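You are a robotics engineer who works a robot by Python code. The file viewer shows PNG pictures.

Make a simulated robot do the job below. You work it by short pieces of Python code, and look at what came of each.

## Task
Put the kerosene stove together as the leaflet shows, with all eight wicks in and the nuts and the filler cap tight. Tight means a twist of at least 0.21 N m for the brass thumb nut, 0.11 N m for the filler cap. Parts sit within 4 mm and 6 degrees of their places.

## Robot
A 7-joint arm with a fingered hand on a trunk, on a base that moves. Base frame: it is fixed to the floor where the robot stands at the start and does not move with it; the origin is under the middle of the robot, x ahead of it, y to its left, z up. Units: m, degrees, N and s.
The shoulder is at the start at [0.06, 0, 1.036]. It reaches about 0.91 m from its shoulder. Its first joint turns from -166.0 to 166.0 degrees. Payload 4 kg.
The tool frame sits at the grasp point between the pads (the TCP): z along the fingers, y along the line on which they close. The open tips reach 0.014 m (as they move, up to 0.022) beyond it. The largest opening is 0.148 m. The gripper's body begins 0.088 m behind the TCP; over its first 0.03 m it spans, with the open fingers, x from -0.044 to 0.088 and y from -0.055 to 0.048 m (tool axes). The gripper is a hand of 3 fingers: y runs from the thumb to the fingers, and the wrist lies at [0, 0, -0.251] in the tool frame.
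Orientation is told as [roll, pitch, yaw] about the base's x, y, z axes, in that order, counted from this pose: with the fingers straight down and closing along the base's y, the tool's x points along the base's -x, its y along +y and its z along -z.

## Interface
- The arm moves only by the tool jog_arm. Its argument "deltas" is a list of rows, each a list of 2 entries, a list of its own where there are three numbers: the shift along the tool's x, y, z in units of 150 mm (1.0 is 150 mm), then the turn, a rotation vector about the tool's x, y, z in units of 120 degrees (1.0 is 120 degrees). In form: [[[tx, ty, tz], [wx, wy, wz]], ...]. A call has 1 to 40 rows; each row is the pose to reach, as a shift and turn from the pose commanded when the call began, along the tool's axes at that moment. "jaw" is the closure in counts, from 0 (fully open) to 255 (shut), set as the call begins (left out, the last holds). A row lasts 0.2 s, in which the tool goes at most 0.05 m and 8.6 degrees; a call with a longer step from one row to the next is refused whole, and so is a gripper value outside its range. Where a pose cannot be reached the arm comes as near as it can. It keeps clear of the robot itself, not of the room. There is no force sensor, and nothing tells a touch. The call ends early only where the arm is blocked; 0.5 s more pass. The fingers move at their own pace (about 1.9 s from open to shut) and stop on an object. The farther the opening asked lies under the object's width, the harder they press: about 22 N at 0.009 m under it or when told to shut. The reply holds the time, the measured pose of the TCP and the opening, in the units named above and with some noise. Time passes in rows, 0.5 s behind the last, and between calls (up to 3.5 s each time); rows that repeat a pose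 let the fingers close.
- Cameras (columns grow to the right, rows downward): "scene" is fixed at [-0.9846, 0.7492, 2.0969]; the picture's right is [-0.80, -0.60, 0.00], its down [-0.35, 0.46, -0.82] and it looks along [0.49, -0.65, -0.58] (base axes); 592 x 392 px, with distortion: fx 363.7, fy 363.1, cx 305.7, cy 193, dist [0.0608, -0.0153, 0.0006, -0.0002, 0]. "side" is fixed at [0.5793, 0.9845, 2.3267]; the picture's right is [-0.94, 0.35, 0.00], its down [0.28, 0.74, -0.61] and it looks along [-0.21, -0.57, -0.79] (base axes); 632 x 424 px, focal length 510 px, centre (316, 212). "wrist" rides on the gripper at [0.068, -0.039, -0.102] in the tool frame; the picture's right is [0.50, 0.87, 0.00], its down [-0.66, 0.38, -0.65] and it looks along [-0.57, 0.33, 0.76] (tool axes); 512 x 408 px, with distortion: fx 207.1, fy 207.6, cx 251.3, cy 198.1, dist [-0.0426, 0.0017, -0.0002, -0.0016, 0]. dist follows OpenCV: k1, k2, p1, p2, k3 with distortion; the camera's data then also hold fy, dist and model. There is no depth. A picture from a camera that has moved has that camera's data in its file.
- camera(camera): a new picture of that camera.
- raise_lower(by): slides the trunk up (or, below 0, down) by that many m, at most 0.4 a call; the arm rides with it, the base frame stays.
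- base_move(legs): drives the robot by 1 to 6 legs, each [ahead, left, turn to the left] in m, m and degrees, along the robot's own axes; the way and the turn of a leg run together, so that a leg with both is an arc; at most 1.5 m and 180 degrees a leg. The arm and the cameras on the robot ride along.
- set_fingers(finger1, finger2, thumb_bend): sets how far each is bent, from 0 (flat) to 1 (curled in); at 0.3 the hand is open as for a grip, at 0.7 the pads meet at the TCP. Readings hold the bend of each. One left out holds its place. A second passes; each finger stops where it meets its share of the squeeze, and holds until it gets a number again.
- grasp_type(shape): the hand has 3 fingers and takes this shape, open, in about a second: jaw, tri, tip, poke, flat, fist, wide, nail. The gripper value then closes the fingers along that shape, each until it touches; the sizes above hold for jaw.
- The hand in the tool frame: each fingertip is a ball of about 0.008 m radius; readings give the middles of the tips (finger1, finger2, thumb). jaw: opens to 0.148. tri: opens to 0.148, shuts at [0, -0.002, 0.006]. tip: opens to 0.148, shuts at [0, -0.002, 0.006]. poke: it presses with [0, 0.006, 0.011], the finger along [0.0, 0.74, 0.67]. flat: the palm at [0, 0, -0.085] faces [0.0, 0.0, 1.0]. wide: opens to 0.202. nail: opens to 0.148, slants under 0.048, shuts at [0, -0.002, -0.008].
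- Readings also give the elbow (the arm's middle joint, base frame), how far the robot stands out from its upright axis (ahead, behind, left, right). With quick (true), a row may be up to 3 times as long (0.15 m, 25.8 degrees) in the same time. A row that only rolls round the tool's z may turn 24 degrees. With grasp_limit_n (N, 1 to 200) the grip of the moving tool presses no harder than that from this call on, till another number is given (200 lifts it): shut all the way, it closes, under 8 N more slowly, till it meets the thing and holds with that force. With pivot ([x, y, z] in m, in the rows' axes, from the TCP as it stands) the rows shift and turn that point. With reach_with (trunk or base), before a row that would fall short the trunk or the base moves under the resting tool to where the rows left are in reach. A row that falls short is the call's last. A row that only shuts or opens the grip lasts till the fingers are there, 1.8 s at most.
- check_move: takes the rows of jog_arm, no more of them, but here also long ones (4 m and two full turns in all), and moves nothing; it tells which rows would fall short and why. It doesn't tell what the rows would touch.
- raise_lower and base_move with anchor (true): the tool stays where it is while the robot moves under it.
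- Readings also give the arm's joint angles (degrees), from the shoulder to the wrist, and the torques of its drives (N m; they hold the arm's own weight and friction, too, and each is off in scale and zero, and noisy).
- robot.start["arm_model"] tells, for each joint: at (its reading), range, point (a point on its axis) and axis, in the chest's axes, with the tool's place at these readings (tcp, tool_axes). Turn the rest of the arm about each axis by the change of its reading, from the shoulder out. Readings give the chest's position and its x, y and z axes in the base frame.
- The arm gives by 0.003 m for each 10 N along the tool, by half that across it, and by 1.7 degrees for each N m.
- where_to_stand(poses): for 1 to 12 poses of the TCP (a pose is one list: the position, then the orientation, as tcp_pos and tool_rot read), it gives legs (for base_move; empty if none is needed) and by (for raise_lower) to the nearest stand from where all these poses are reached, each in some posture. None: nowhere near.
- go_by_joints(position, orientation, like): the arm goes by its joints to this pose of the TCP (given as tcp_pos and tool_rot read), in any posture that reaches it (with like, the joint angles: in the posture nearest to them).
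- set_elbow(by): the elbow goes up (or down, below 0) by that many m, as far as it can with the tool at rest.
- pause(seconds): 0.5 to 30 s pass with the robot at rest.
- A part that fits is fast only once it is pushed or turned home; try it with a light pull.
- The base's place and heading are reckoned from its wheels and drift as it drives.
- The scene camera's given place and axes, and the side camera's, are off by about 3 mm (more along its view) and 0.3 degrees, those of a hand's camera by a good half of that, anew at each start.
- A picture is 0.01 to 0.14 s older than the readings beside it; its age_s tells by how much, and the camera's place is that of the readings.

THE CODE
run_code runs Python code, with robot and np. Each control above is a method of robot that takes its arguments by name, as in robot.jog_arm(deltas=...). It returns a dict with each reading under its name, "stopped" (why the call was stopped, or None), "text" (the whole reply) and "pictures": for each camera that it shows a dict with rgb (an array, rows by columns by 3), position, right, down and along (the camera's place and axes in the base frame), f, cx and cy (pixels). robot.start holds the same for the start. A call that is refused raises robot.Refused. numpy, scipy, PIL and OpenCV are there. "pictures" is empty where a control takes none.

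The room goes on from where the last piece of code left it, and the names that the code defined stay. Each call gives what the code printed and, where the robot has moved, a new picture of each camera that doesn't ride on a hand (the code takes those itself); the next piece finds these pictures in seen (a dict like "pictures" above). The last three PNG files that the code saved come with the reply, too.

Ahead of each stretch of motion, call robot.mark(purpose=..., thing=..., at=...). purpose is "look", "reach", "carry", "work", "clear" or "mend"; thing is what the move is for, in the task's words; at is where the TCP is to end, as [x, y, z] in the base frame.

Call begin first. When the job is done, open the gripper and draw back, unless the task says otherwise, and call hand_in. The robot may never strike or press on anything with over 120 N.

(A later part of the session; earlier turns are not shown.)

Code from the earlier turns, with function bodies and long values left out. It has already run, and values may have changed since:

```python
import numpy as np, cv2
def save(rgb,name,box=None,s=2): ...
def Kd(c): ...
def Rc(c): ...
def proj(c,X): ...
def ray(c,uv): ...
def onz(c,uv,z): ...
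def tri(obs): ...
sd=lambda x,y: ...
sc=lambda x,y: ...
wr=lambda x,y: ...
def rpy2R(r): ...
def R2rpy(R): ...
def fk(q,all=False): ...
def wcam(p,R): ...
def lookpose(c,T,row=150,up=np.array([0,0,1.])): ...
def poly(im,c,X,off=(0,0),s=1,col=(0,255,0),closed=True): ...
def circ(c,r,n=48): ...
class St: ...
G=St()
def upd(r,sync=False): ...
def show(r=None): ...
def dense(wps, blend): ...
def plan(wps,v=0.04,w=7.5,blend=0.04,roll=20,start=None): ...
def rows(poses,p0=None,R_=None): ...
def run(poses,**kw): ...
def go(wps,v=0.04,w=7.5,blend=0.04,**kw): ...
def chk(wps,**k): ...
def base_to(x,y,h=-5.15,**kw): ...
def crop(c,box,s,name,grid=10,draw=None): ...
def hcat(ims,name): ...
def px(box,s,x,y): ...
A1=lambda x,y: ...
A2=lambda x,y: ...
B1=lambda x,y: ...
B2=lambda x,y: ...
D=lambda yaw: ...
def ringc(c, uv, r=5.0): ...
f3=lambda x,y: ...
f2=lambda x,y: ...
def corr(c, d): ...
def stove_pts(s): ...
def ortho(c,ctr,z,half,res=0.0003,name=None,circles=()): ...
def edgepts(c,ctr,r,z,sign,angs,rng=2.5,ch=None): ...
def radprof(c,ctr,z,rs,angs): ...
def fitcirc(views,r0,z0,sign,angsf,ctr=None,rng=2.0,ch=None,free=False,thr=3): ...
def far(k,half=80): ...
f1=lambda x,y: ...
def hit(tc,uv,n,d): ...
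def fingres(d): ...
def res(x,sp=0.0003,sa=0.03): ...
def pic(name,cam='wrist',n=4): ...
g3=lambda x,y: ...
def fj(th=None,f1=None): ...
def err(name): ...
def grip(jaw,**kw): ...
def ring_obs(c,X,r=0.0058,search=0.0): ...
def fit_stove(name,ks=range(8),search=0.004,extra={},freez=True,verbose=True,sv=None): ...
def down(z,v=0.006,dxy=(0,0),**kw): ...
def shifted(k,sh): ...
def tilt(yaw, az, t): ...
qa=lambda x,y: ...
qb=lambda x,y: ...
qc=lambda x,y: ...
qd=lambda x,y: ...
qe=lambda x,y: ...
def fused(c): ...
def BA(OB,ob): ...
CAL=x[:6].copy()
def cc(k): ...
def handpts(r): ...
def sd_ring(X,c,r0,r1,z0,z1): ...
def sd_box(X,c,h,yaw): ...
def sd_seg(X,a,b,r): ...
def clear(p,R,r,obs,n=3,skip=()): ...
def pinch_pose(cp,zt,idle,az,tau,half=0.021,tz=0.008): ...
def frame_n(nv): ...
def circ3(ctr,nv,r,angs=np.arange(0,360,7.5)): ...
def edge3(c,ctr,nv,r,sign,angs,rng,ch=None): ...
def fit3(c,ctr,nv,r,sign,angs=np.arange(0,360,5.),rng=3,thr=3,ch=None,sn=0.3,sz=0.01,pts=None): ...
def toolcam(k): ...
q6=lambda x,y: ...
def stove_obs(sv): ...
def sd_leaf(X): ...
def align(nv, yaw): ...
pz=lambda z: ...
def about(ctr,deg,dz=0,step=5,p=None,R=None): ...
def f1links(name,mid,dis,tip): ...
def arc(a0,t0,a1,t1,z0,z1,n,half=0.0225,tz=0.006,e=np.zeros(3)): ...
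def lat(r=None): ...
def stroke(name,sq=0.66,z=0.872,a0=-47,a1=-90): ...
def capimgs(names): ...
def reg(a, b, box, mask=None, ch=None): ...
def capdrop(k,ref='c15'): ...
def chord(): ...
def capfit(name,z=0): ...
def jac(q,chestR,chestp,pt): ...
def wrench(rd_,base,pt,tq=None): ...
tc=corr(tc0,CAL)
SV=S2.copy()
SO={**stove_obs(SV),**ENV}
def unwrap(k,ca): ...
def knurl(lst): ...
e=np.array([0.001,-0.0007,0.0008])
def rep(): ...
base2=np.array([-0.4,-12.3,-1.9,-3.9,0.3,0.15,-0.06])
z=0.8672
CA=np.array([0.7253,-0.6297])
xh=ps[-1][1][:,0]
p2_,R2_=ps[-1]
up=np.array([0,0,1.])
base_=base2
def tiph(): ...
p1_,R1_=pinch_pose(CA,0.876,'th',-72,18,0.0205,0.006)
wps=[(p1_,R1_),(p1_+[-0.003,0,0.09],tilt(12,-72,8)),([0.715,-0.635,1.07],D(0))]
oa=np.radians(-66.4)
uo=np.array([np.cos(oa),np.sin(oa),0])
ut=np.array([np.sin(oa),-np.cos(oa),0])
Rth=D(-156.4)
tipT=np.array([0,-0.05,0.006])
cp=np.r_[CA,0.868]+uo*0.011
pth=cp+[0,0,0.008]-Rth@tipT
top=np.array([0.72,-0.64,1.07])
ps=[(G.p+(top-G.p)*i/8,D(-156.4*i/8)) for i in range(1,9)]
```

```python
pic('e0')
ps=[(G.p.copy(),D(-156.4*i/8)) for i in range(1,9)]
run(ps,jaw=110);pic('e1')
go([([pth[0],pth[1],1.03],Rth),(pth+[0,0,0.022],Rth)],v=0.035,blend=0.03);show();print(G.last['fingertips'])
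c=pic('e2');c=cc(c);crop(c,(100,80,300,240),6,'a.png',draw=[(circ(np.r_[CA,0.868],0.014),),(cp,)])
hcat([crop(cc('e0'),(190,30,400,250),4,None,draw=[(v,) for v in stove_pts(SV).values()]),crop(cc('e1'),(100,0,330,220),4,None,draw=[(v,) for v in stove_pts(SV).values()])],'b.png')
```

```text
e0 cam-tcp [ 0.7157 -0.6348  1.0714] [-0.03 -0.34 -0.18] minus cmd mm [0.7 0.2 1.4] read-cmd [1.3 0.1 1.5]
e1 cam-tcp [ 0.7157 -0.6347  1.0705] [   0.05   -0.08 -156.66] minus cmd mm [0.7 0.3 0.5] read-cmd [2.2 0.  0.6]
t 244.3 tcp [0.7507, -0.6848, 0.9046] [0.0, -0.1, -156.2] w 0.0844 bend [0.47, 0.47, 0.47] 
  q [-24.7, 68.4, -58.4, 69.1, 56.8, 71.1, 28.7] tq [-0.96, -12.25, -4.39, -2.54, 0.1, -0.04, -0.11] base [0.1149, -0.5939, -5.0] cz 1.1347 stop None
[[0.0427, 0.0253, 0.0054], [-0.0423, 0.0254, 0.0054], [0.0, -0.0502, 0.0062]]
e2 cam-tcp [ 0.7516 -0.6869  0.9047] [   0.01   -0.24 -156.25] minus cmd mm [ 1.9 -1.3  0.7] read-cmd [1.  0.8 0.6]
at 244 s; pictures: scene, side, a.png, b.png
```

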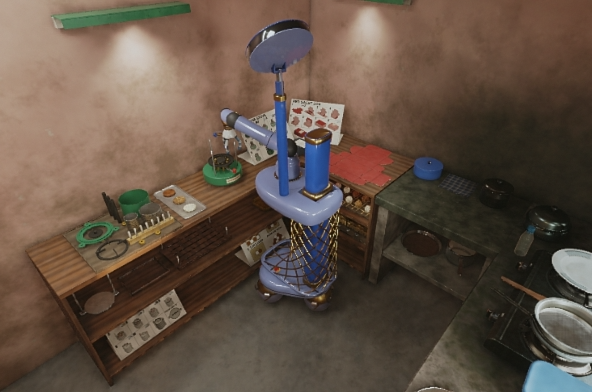

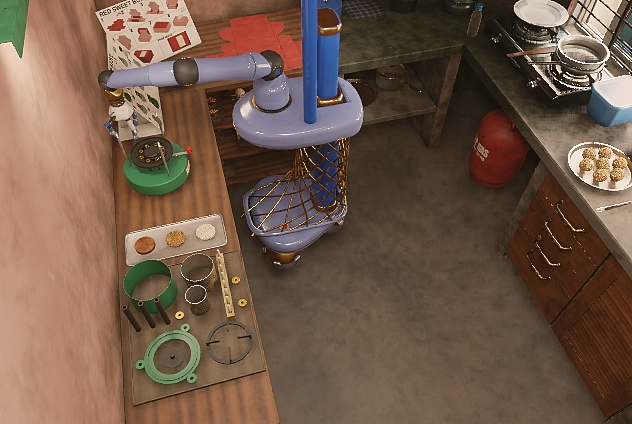

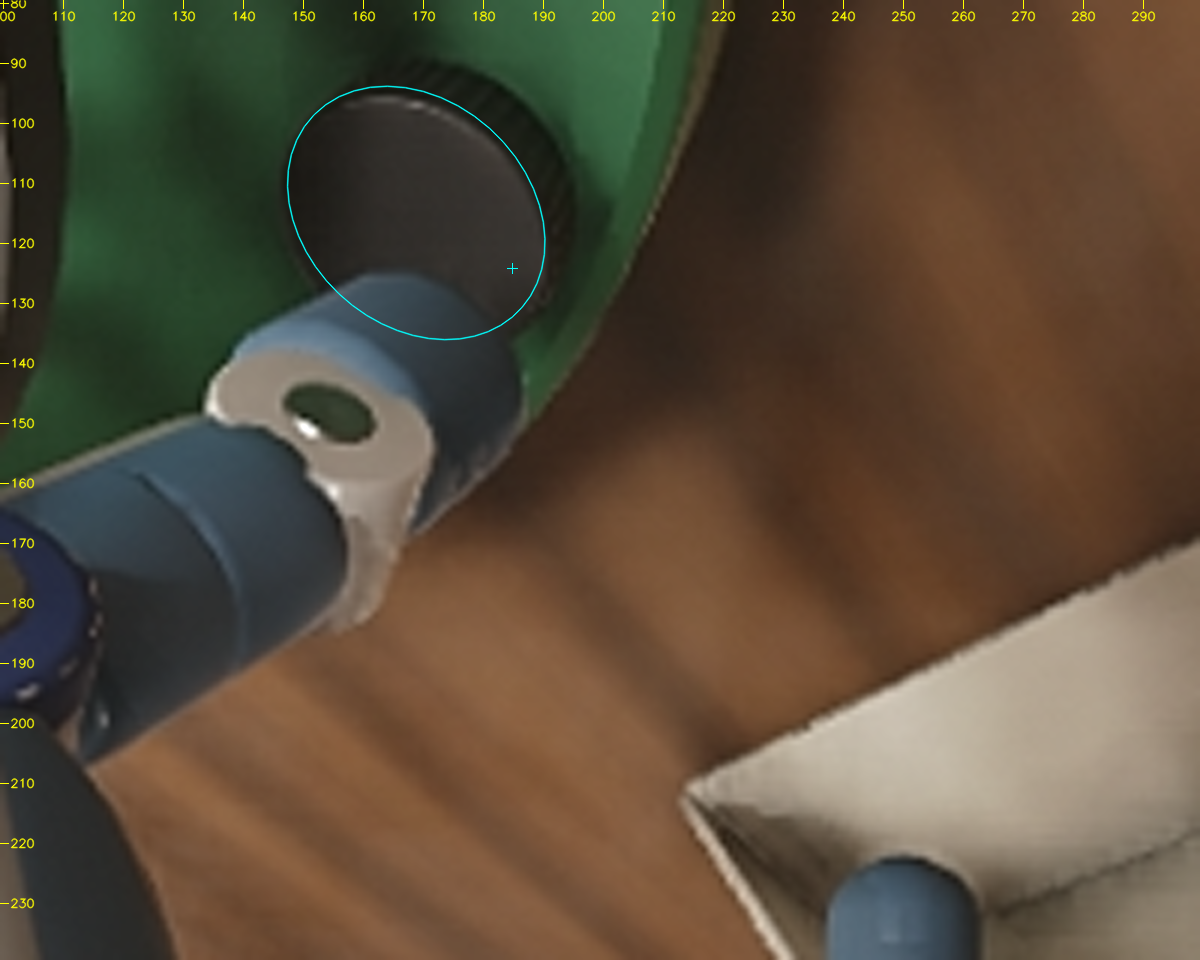

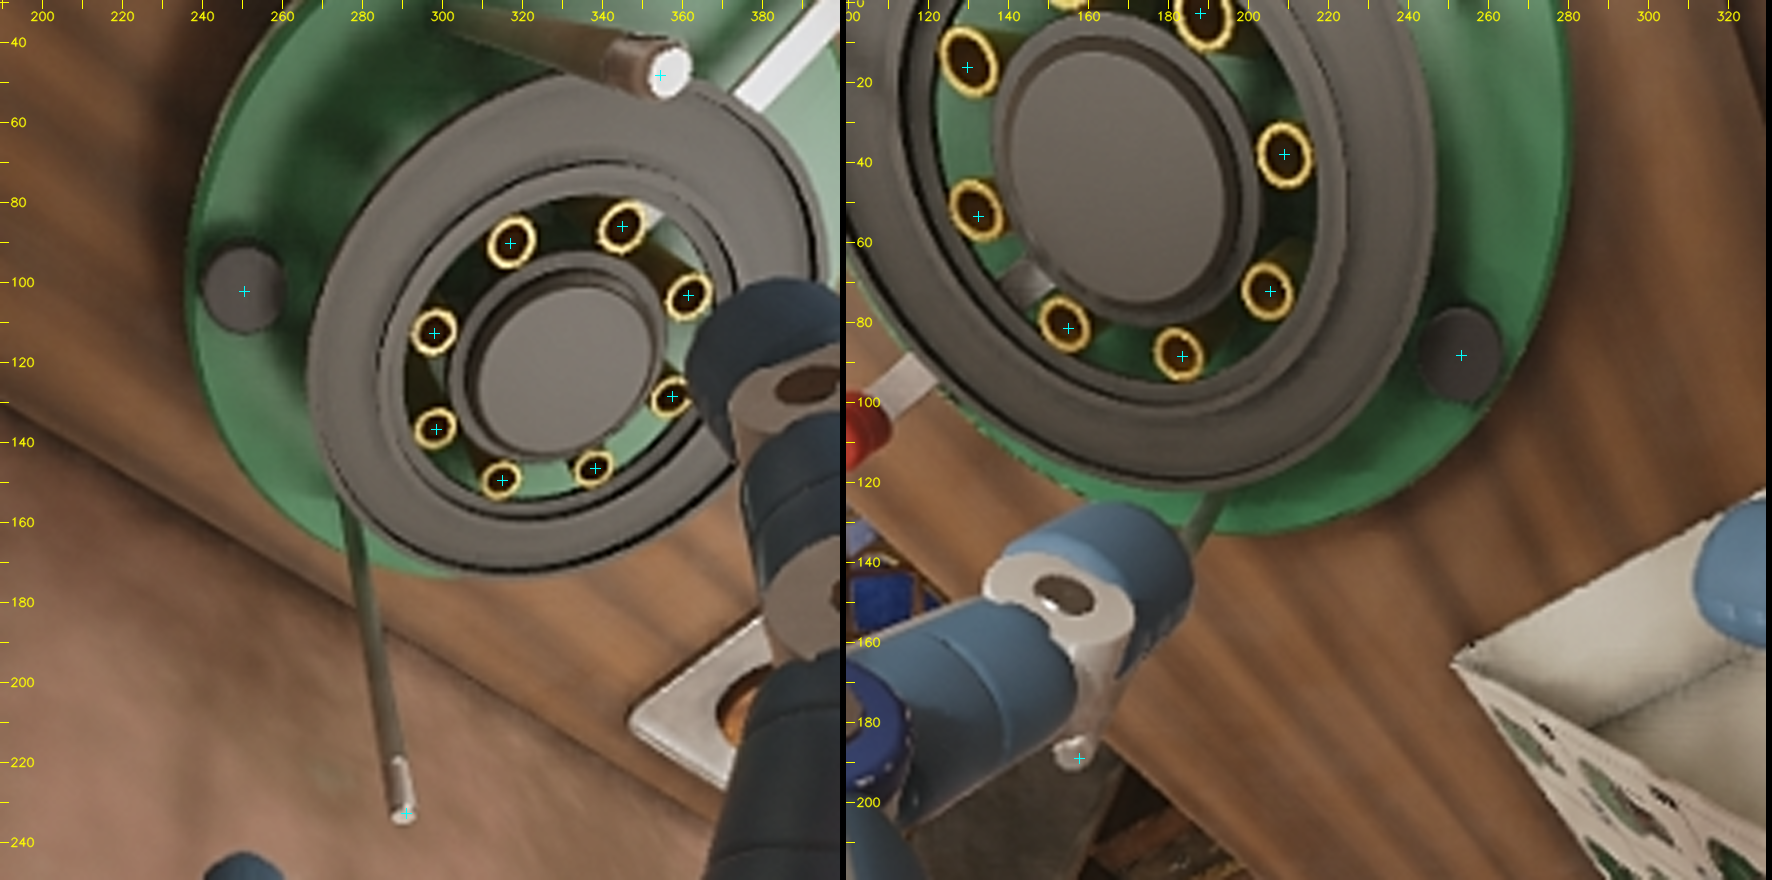

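```python
import inspect
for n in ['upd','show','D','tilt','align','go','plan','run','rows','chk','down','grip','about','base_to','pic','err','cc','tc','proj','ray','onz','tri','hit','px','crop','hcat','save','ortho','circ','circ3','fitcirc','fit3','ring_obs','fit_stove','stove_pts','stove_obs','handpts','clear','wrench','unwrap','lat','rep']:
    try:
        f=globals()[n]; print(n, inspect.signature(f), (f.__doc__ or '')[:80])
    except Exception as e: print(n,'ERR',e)
print(G.p, R2rpy(G.R)); print(G.last['text'])
print(CAL, SV, CA)
```

```text
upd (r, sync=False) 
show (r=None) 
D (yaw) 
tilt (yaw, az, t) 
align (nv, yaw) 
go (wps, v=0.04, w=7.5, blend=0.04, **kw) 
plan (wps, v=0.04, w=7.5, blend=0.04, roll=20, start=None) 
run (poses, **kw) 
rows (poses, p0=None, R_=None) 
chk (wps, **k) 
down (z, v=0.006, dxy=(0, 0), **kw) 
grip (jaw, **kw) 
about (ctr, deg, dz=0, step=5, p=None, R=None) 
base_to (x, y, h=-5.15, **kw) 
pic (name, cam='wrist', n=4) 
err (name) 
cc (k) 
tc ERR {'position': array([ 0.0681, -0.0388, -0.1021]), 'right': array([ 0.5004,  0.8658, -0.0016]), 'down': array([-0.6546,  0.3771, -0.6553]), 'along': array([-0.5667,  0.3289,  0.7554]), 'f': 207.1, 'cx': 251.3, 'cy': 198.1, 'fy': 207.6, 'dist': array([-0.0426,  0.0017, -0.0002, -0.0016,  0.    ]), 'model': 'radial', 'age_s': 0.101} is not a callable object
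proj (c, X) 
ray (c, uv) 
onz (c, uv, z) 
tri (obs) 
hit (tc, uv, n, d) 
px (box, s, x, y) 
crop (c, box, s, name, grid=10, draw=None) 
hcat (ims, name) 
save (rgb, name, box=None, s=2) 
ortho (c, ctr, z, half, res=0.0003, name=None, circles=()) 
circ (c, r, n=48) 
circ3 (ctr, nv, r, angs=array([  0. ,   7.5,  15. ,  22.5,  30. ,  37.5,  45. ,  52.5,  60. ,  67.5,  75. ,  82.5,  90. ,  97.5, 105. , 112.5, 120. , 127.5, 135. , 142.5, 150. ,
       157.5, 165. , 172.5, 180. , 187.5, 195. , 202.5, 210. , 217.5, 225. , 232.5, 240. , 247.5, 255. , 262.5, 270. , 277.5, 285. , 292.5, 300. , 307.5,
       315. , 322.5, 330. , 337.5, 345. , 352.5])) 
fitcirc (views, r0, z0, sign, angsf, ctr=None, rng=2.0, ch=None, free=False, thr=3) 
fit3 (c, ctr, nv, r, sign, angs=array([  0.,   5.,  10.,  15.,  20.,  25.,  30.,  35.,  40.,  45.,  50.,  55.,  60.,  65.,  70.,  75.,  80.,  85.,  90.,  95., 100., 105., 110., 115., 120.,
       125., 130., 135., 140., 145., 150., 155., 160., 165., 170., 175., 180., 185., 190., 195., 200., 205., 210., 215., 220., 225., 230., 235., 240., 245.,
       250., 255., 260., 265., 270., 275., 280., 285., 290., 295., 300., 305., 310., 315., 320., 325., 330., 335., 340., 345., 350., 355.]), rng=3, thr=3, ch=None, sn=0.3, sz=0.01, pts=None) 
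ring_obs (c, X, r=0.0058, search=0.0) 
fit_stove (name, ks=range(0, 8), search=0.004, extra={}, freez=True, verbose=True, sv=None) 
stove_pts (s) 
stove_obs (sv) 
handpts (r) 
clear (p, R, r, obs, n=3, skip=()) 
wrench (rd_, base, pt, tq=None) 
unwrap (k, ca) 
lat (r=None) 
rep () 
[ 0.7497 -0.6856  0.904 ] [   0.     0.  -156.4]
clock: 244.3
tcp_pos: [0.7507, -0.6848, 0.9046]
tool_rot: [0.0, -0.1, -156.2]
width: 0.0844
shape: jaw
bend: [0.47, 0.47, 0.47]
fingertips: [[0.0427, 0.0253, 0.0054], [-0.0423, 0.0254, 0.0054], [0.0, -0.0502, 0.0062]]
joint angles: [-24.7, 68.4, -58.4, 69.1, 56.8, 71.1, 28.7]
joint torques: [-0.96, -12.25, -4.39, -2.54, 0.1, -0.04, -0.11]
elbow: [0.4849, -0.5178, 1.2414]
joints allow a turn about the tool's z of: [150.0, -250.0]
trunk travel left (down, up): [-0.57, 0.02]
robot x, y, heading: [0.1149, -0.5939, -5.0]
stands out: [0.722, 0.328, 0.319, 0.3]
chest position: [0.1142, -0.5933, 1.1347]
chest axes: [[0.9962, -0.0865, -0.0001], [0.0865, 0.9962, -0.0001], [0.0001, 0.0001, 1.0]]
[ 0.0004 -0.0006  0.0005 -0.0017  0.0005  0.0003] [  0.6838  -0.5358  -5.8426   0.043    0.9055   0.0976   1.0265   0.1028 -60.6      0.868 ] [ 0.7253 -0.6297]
at 244 s; pictures: none, as the robot has not moved
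```

```python
pic('f0')
c=cc('f0')
print(err('f0'))
print([k for k in G.pics])
capc=np.array([CA[0],CA[1],0.868])
uv=proj(c,capc[None])[0]; print(uv)
im=crop(c,(int(uv[0])-60,int(uv[1])-50,int(uv[0])+60,int(uv[1])+50),8,'a.png',draw=[(circ(capc,0.016),(255,0,0)),(circ(capc,0.019),(0,255,0))])
save(c['rgb'],'b.png',s=2)
print(Rth, tipT, cp, pth, uo, ut)
```

```text
f0 cam-tcp [ 0.7516 -0.6869  0.9047] [   0.01   -0.24 -156.25] minus cmd mm [ 1.9 -1.3  0.7] read-cmd [1.  0.8 0.6]
[ 0.0014 -0.0002  0.0006]
['s1', 'side0', 'scene0', 'side1', 'scene1', 'leaf1', 'sideA', 'sceneA', 's2', 's3', 's4', 'p1', 'p2', 'p3', 'sx', 'cx', 'k1', 'k2', 'k3', 'k4', 'k5', 'k6', 'k7', 'k8', 'c1', 'c2', 'c2b', 'c3', 'c4', 'c5', 'c6', 'c7', 'c8', 'c9', 'c10', 'c11', 'c12', 'c13', 'c14', 'c15', 'c16', 'c17', 'c18', 'c19', 'c20', 'c21', 'c22', 'c23', 'c24', 'c25', 'c26', 'c27', 'c28', 'c29', 'c30', 'c31', 'c32', 'c33', 'c34', 'c35', 'd0', 'd1', 'd2', 'd3', 'd4', 'd5', 'd6', 'd7', 'd8', 'd9', 'd10', 'd11', 'd12', 'd13', 'd14', 'd15', 'd16', 'd17', 'd18', 'e0', 'e1', 'e2', 'f0']
[169.1054 116.2842]
[[ 0.9164  0.4003  0.    ]
 [ 0.4003 -0.9164  0.    ]
 [ 0.      0.     -1.    ]] [ 0.    -0.05   0.006] [ 0.7297 -0.6398  0.868 ] [ 0.7497 -0.6856  0.882 ] [ 0.4003 -0.9164  0.    ] [-0.9164 -0.4003  0.    ]
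at 244 s; pictures: a.png, b.png
```

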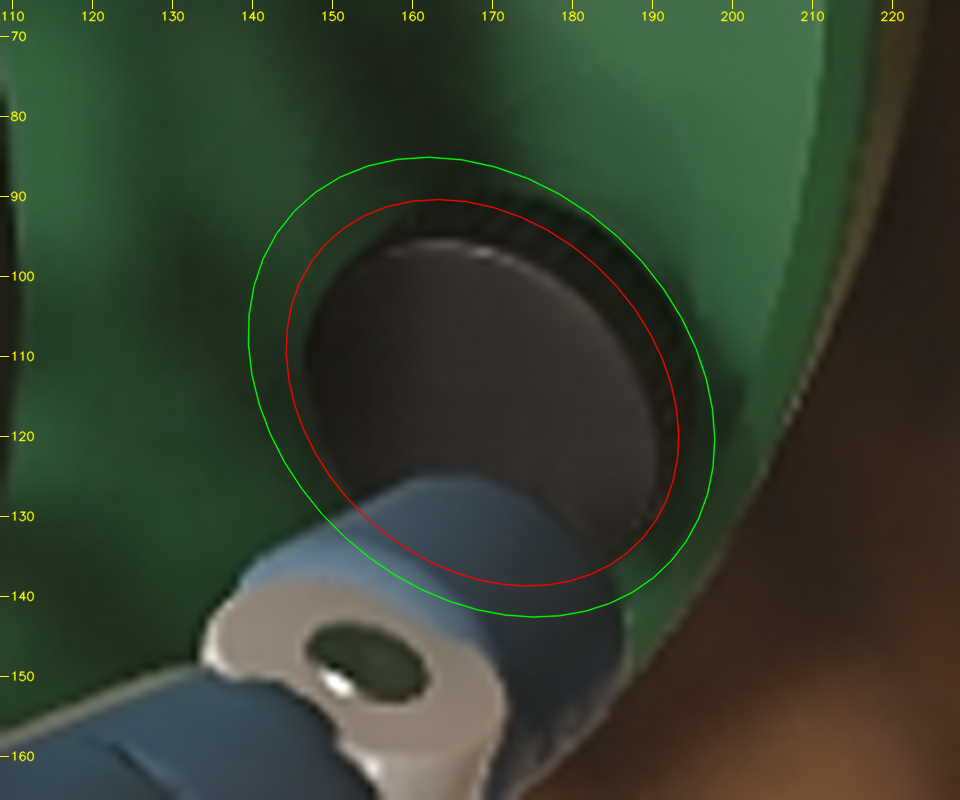

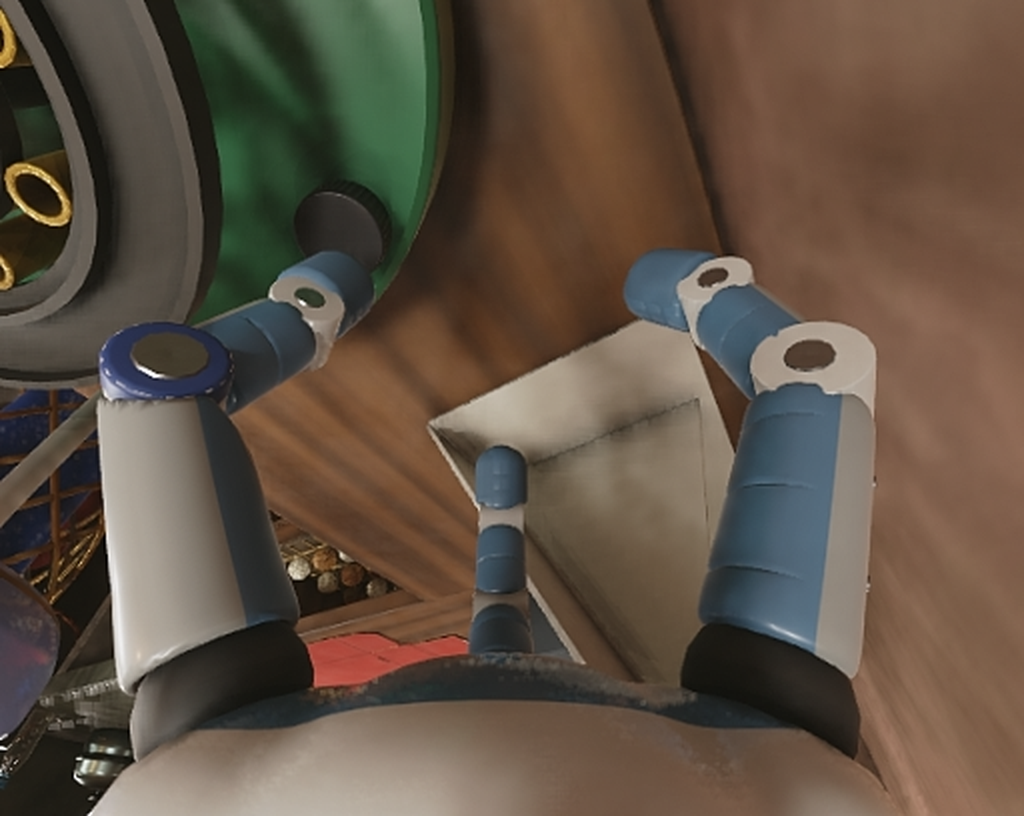

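```python
import cv2
from scipy.optimize import least_squares
from scipy import ndimage as ndi
# manual rim points on cap top in f0 (crop coords scale 8, origin 109,66)
box=(109,66)
pts=np.array([(440,240),(490,250),(545,275),(600,320),(640,380),(656,440),(650,500),(385,250),(335,285),(308,340),(310,400),(330,450)])/8.+np.array(box)-0.5
c=cc('f0')
for z in (0.866,0.867,0.868,0.869,0.870):
    P=np.array([onz(c,p,z) for p in pts])[:,:2]
    f=lambda x: np.linalg.norm(P-x[:2],axis=1)-x[2]
    s=least_squares(f,[CA[0],CA[1],0.015]); print(z,s.x,np.std(s.fun)*1e3)
ims=[]
for k in ['e0','e1','e2','f0']:
    c=cc(k); uv=proj(c,capc[None])[0]; print(k,c['position'],uv)
    ims.append(crop(c,(int(uv[0])-35,int(uv[1])-35,int(uv[0])+35,int(uv[1])+35),7,'t.png',draw=[(circ(capc,0.0148),(255,0,0))]))
hcat(ims,'a.png')
```

```text
0.866 [ 0.7231 -0.6306  0.0145] 0.17996461696929344
0.867 [ 0.7236 -0.6306  0.0144] 0.1786839000718144
0.868 [ 0.7241 -0.6305  0.0143] 0.1774031831592538
0.869 [ 0.7247 -0.6304  0.0142] 0.17612246624865255
0.87 [ 0.7252 -0.6304  0.0141] 0.174841749339618
e0 [ 0.6472 -0.6734  1.1731] [250.8202 102.7385]
e1 [ 0.7638 -0.5721  1.1725] [253.5073  87.9358]
e2 [ 0.7981 -0.6228  1.0065] [169.1054 116.2842]
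f0 [ 0.7981 -0.6228  1.0065] [169.1054 116.2842]
at 244 s; pictures: t.png, a.png
```

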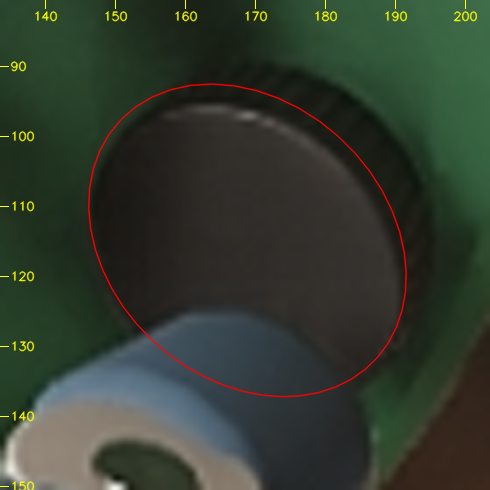

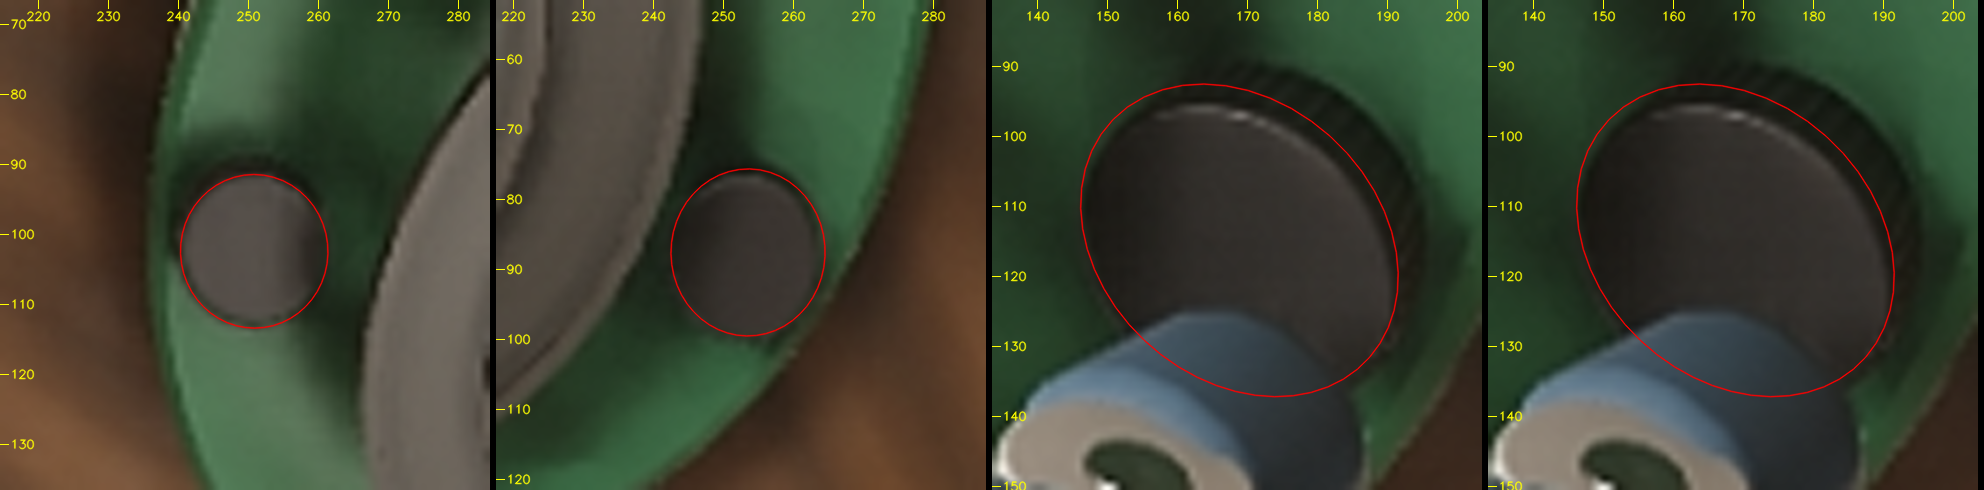

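```python
CA=np.array([0.7251,-0.6303])
cp=np.array([*(CA+uo[:2]*0.011),0.870])
base_=np.array(G.last['joint torques']) if 'joint torques' in G.last else None
print([k for k in G.last.keys()])
```

```text
['stopped', 'text', 'clock', 'tcp_pos', 'tool_rot', 'width', 'shape', 'bend', 'fingertips', 'joint angles', 'joint torques', 'elbow', "joints allow a turn about the tool's z of", 'trunk travel left (down, up)', 'robot x, y, heading', 'stands out', 'chest position', 'chest axes', 'pictures']
at 244 s; pictures: none, as the robot has not moved
```

```python
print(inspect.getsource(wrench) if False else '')
pth=cp-Rth@tipT+np.array([0,0,0.008])-np.array([0.0012,-0.0002,0])
print(pth)
pt=cp.copy()
robot.mark(purpose='work',thing='filler cap',at=list(pth))
go([(pth+[0,0,0.004],Rth)],v=0.008)
base_=np.array(G.last['joint torques']); print(base_,G.last['tcp_pos'])
go([(pth-[0,0,0.005],Rth)],v=0.003)
print(G.last['stopped'],G.last['tcp_pos'],G.last['fingertips'],G.last['joint torques'])
print(wrench(G.last,base_,pt))
pic('f1'); c=cc('f1'); capc=np.array([*CA,0.870])
uv=proj(c,capc[None])[0]
crop(c,(int(uv[0])-60,int(uv[1])-50,int(uv[0])+60,int(uv[1])+50),8,'a.png',draw=[(circ(capc,0.0143),(255,0,0))])
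```

```text
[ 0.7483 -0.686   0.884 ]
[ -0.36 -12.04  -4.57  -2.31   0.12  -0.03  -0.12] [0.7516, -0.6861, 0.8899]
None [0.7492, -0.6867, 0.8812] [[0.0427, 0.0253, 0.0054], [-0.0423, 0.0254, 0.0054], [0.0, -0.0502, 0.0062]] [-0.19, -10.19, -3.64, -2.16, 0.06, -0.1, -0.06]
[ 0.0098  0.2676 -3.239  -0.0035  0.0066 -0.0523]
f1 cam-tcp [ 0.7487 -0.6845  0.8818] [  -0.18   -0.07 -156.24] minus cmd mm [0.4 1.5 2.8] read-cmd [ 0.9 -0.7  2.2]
at 246 s; pictures: scene, side, a.png
```

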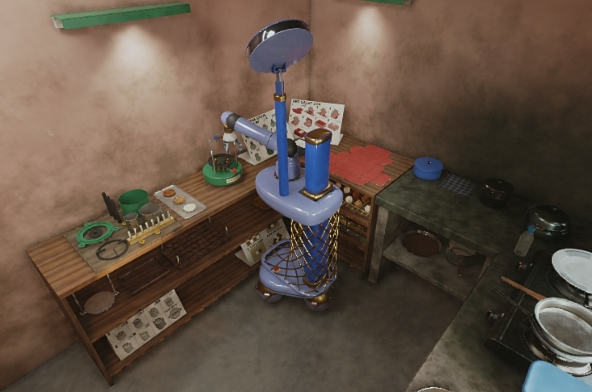

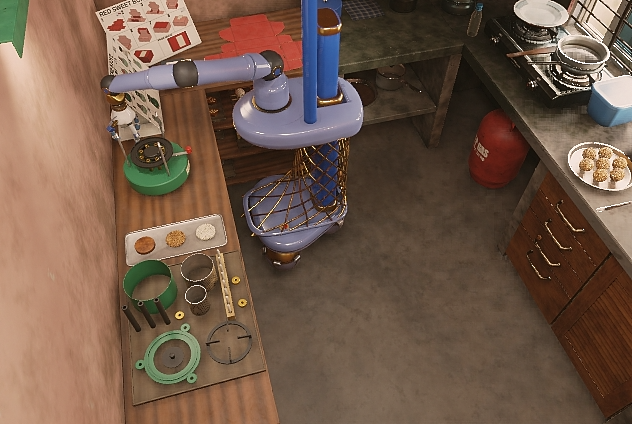

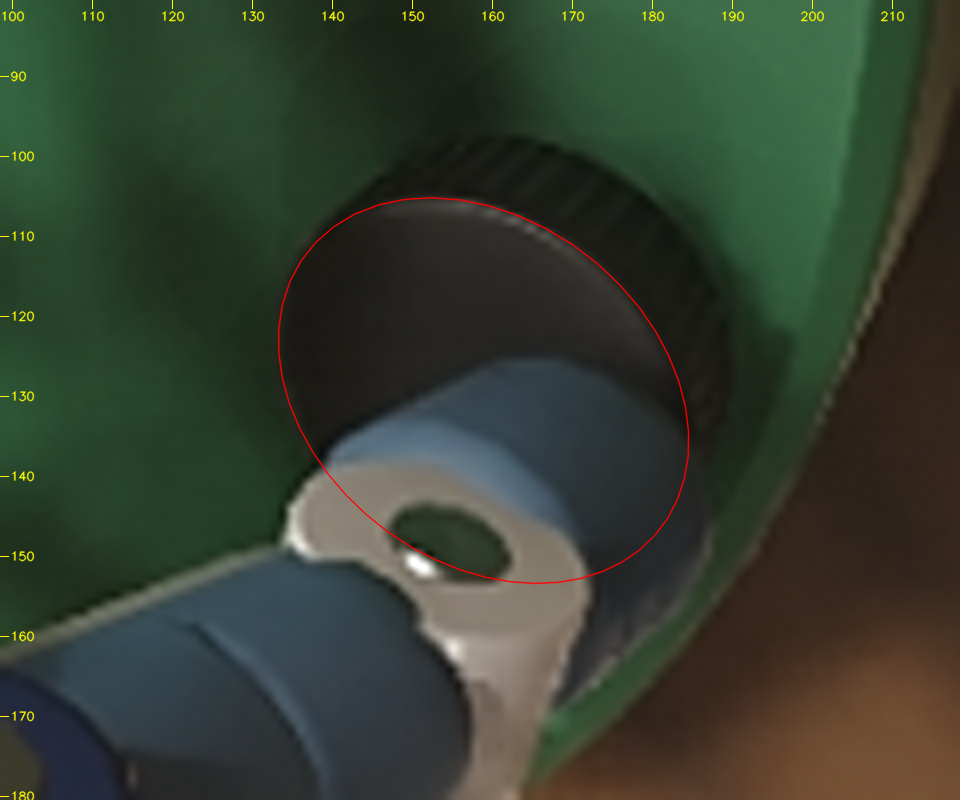

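```python
def rp():
    L=G.last; print('stop',L['stopped'],'tcp',L['tcp_pos'],L['tool_rot'],'thumb',L['fingertips'][2],L['bend'],'cmd',G.p.round(4))
    w=wrench(L,base_,pt); print(' F',w[:3].round(1),'M',w[3:].round(3),' Ft',round(float(w[:3]@ut),1),'Fo',round(float(w[:3]@uo),1))
go([(G.p-[0,0,0.014],Rth)],v=0.004); rp()
pic('f2'); c=cc('f2')
uv=proj(c,capc[None])[0]
crop(c,(int(uv[0])-60,int(uv[1])-50,int(uv[0])+60,int(uv[1])+50),8,'a.png',draw=[(circ(capc,0.0143),(255,0,0))])
```

```text
stop None tcp [0.7498, -0.6856, 0.8797] [-2.3, 0.4, -156.4] thumb [-0.0004, -0.0499, 0.0045] [0.47, 0.47, 0.46] cmd [ 0.7483 -0.686   0.865 ]
 F [ -1.3   0.6 -22.8] M [-0.028  0.011 -0.069]  Ft 1.0 Fo -1.1
f2 cam-tcp [ 0.7496 -0.6847  0.8799] [  -2.21    0.43 -156.18] minus cmd mm [ 1.2  1.3 14.9] read-cmd [ 1.5  0.4 14.7]
at 248 s; pictures: scene, side, a.png
```

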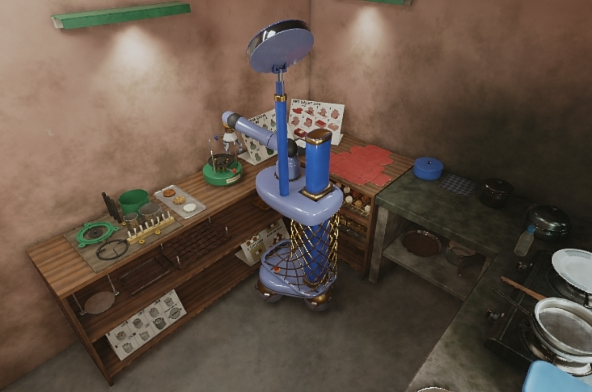

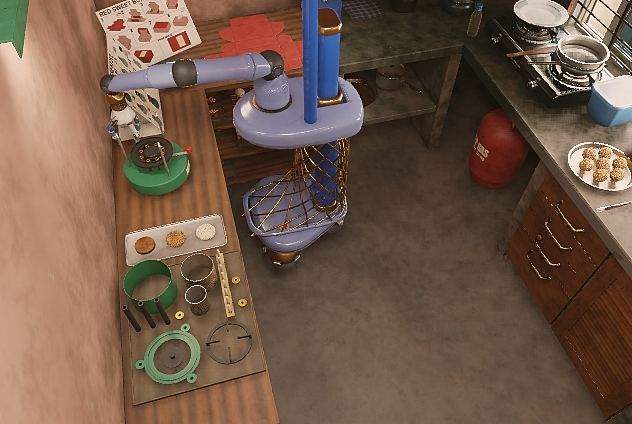

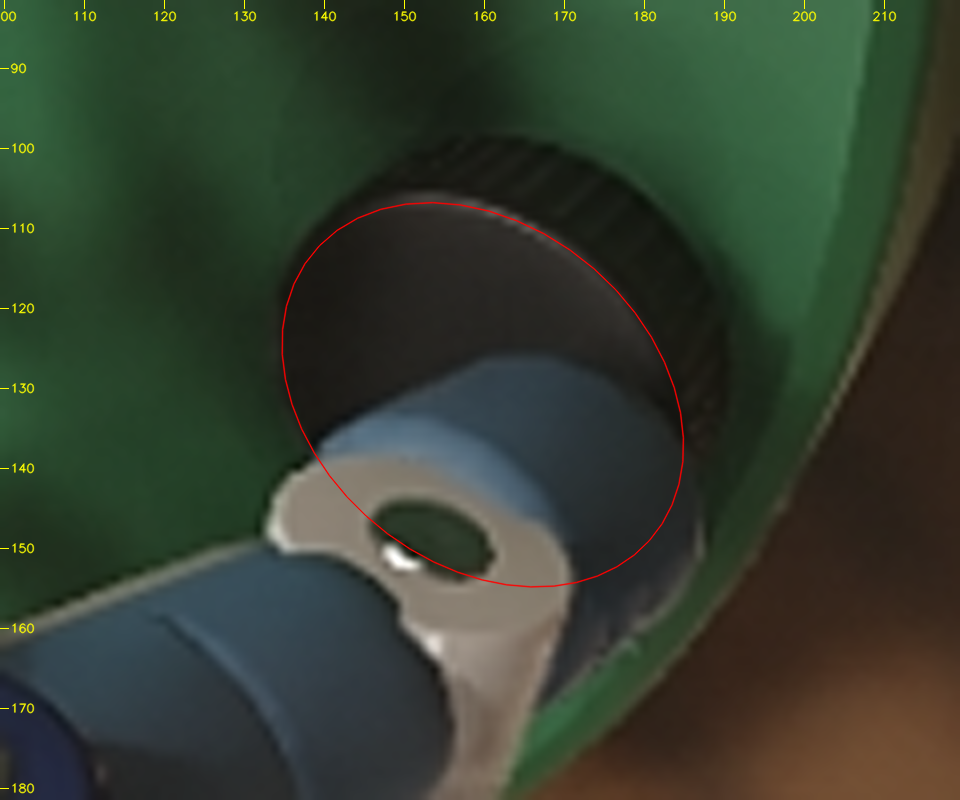

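```python
p_press=G.p.copy()
go([(p_press-[0,0,0.004]+ut*0.008,Rth)],v=0.003); rp()
pic('f3'); c=cc('f3')
uv=proj(c,capc[None])[0]
crop(c,(int(uv[0])-60,int(uv[1])-50,int(uv[0])+60,int(uv[1])+50),8,'a.png',draw=[(circ(capc,0.0143),(255,0,0))])
```

```text
stop None tcp [0.7474, -0.6856, 0.8799] [-3.2, 1.1, -157.7] thumb [0.0005, -0.0489, 0.0059] [0.47, 0.47, 0.48] cmd [ 0.741  -0.6892  0.861 ]
 F [-13.3  -4.1 -26.4] M [-0.055  0.027 -0.008]  Ft 13.8 Fo -1.5
f3 cam-tcp [ 0.7456 -0.6853  0.8803] [  -3.3     0.98 -157.79] minus cmd mm [ 4.6  3.9 19.3] read-cmd [ 6.4  3.6 18.9]
at 249 s; pictures: scene, side, a.png
```

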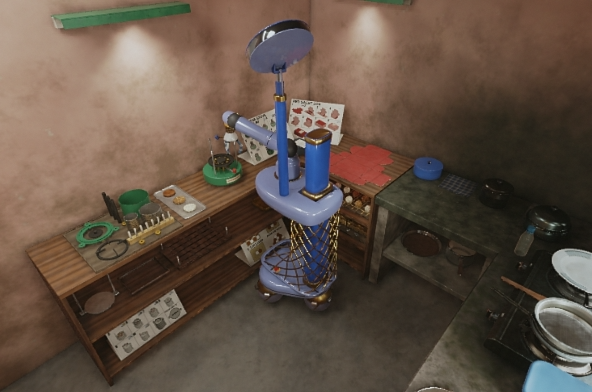

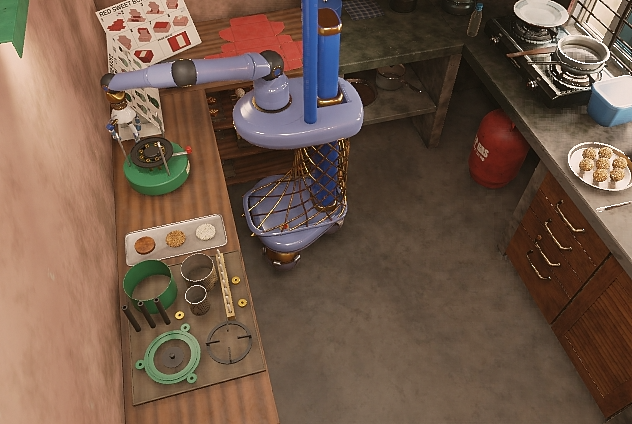

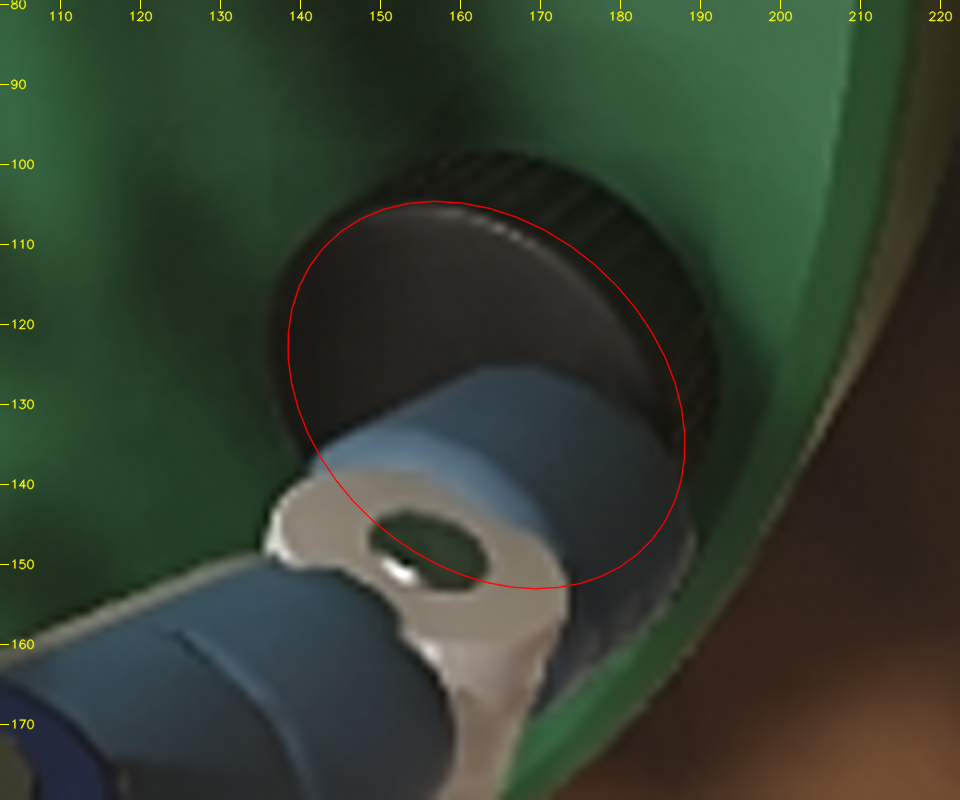

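```python
L=G.last
for k in ['f1','f2','f3']:
    c=cc(k)
    # tool pose from camera
    Rc=np.array([c['right'],c['down'],c['along']]).T; Rt=np.array([tc['right'],tc['down'],tc['along']]).T
    R=Rc@Rt.T; p=c['position']-R@tc['position']
    tip=p+R@np.array([0,-0.0495,0.0055]); d=tip[:2]-CA
    print(k,tip.round(4),'radial',d@uo[:2],'tan',d@ut[:2])
ims=[]
for k in ['f0','f1','f2','f3']:
    c=cc(k); uv=proj(c,capc[None])[0]
    ims.append(crop(c,(int(uv[0])-15,int(uv[1])-40,int(uv[0])+40,int(uv[1])+15),9,'t.png'))
hcat(ims,'a.png')
for k in ['f0','f2','f3']:
    try:
        u=unwrap(k,CA); print(type(u), getattr(u,'shape',None))
    except Exception as e: print(e)
```

```text
f1 [ 0.729  -0.6403  0.8761] radial 0.010701246607009544 tan 0.00041166463293312036
Traceback (most recent call last):
  File "code92", line 3, in <module>
    c=cc(k)
  File "code34", line 5, in cc
    return corr(fused(c),CAL) if c['f']<250 else c
           ~~~~^^^^^^^^^^^^^^
  File "code13", line 8, in corr
    e=dict(c);M=Rc(c);e['position']=np.array(c['position'])+M.T@d[:3]
                ~~^^^
TypeError: 'numpy.ndarray' object is not callable
at 249 s; pictures: none, as the robot has not moved
```

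```python
def Rc(c): return np.array([c['right'],c['down'],c['along']],float)
c=cc('f1'); print(proj(c,capc[None])[0])
c=cc('f0'); print(proj(c,np.array([[0.7253,-0.6297,0.868]]))[0],'should be 169.1054 116.2842')
import types
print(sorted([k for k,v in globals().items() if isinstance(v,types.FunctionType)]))
def toolpose(k):
    c=cc(k); R_=Rc(c).T@Rc(tc); return np.array(c['position'])-R_@tc['position'],R_
for k in ['f1','f2','f3']:
    p_,R_=toolpose(k)
    t_=p_+R_@np.array([0,-0.0495,0.0055]); d_=t_[:2]-CA
    print(k,t_.round(4),'radial',d_@uo[:2],'tan',d_@ut[:2])
ims=[]
for k in ['f0','f1','f2','f3']:
    c=cc(k); uv=proj(c,capc[None])[0]
    ims.append(crop(c,(int(uv[0])-15,int(uv[1])-40,int(uv[0])+40,int(uv[1])+15),9,'t.png'))
hcat(ims,'a.png')
for k in ['f0','f2','f3']:
    try:
        u=unwrap(k,CA); print(type(u), getattr(u,'shape',None))
    except Exception as e: print(e)
```

```text
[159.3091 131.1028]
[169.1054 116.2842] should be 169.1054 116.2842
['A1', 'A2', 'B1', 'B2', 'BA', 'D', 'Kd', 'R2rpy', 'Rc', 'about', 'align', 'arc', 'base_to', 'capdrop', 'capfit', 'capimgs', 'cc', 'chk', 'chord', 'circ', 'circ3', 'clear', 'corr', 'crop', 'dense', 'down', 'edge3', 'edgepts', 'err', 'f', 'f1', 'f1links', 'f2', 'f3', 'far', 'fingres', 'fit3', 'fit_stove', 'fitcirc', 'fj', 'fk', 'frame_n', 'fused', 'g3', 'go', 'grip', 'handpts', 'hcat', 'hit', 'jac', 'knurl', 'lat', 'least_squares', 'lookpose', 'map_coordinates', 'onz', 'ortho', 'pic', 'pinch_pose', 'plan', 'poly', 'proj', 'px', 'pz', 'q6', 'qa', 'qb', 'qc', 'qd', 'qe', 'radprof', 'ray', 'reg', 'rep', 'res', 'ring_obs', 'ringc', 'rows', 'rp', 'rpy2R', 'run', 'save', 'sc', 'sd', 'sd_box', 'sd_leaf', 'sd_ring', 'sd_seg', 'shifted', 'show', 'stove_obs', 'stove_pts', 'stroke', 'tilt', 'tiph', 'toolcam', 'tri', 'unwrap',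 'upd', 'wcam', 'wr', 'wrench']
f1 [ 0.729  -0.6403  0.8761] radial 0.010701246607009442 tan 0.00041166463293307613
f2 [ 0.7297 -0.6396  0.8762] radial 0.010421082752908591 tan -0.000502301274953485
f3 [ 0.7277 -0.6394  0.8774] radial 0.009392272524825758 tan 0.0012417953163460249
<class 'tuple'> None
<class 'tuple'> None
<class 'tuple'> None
at 249 s; pictures: t.png
```

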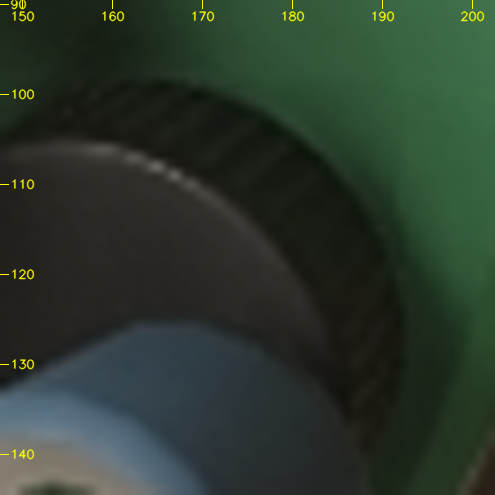

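```python
go([(p_press-[0,0,0.007]+ut*0.0105+uo*0.001,Rth)],v=0.003); rp()
pic('f4')
p_,R_=toolpose('f4'); t_=p_+R_@np.array([0,-0.0495,0.0055]); d_=t_[:2]-CA
print(t_.round(4),'radial',d_@uo[:2],'tan',d_@ut[:2])
ims=[]
for k in ['f2','f3','f4']:
    c=cc(k); uv=proj(c,capc[None])[0]
    ims.append(crop(c,(int(uv[0])-35,int(uv[1])-40,int(uv[0])+40,int(uv[1])+35),8,'t.png',draw=[(circ(capc,0.0143),(255,0,0))]))
hcat(ims,'a.png')
```

```text
stop None tcp [0.7466, -0.6873, 0.8785] [-3.6, 1.0, -157.9] thumb [0.0001, -0.0496, 0.0064] [0.47, 0.47, 0.47] cmd [ 0.7391 -0.6911  0.858 ]
 F [-15.7  -4.4 -28.2] M [-0.052  0.037 -0.075]  Ft 16.2 Fo -2.3
f4 cam-tcp [ 0.7445 -0.6877  0.8772] [  -3.72    0.96 -157.95] minus cmd mm [ 5.4  3.5 19.2] read-cmd [ 7.5  3.8 20.5]
[ 0.7269 -0.6414  0.8755] radial 0.010861551942789411 tan 0.002773858328320216
at 250 s; pictures: scene, side, t.png, a.png
```

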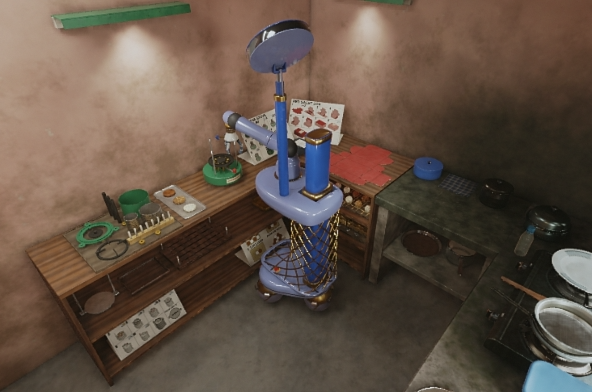

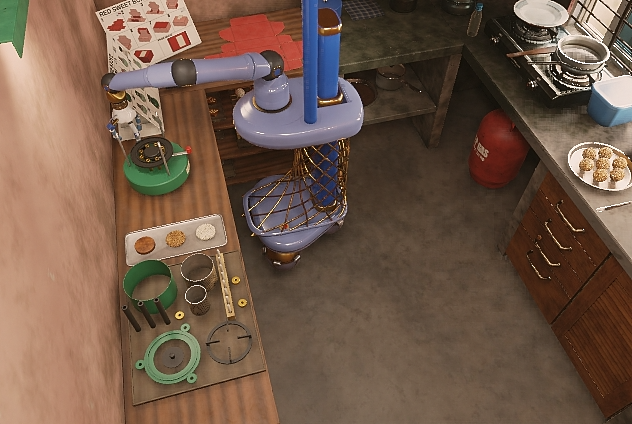

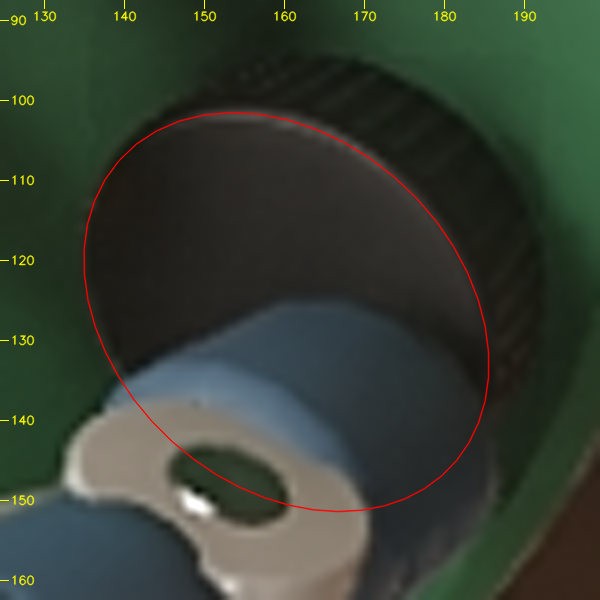

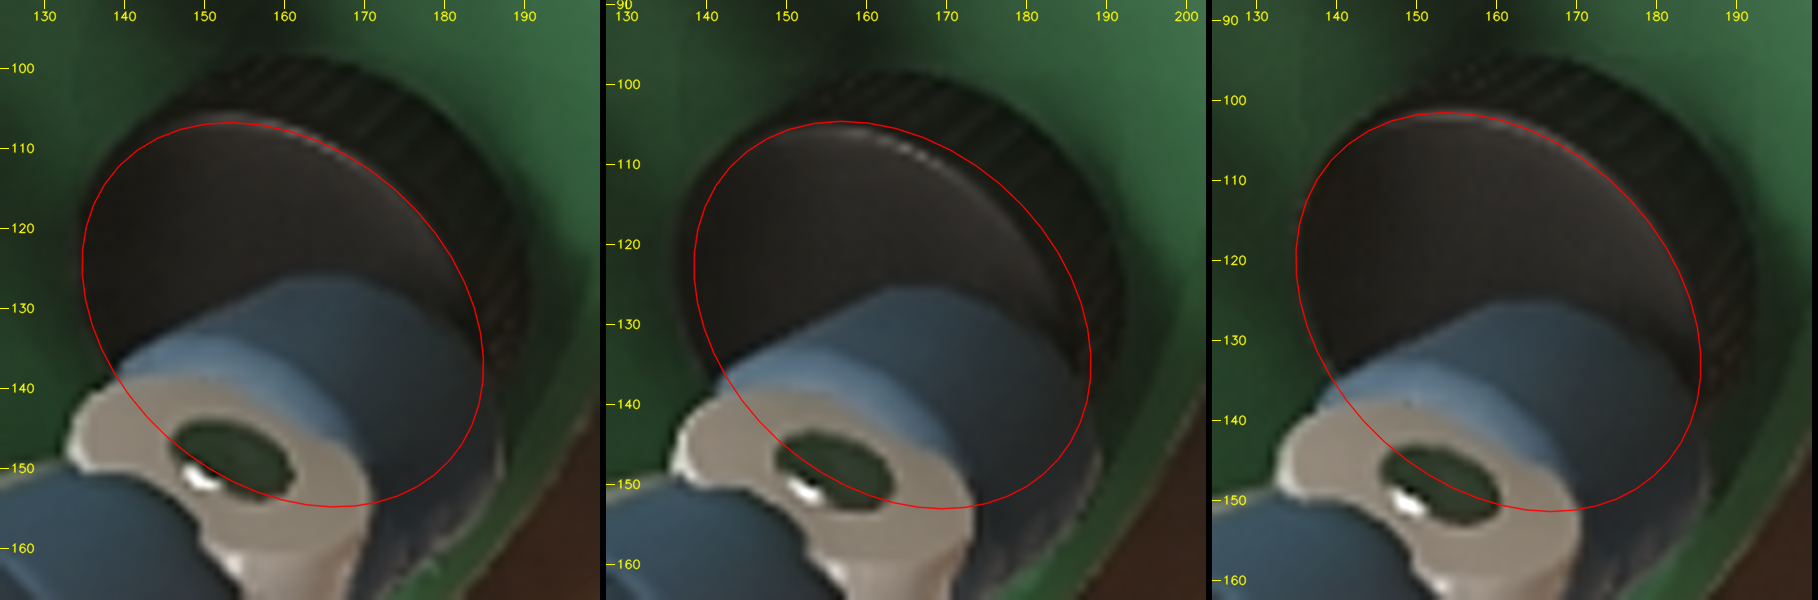

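```python
pu=p_press+ut*0.0045
robot.mark(purpose='clear',thing='filler cap',at=[0.70,-0.66,1.09])
w_=[(np.array([pu[0],pu[1],0.872]),Rth),(np.array([pu[0],pu[1],0.890]),Rth)]
P1=plan(w_,v=0.006,blend=0.002)
w2=[(np.array([pu[0],pu[1],1.075]),Rth),(np.array([0.69,-0.64,1.09]),D(-130))]
P2=plan(w2,v=0.035,blend=0.02,start=P1[-1])
print(len(P1),len(P2)); print(chk(w_+w2))
```

```text
7 10
every row is in reach
fingertips at the last pose, as now bent (base frame): [[0.738, -0.623, 1.085], [0.683, -0.689, 1.084], [0.653, -0.608, 1.084]]
at 250 s; pictures: scene, side
```

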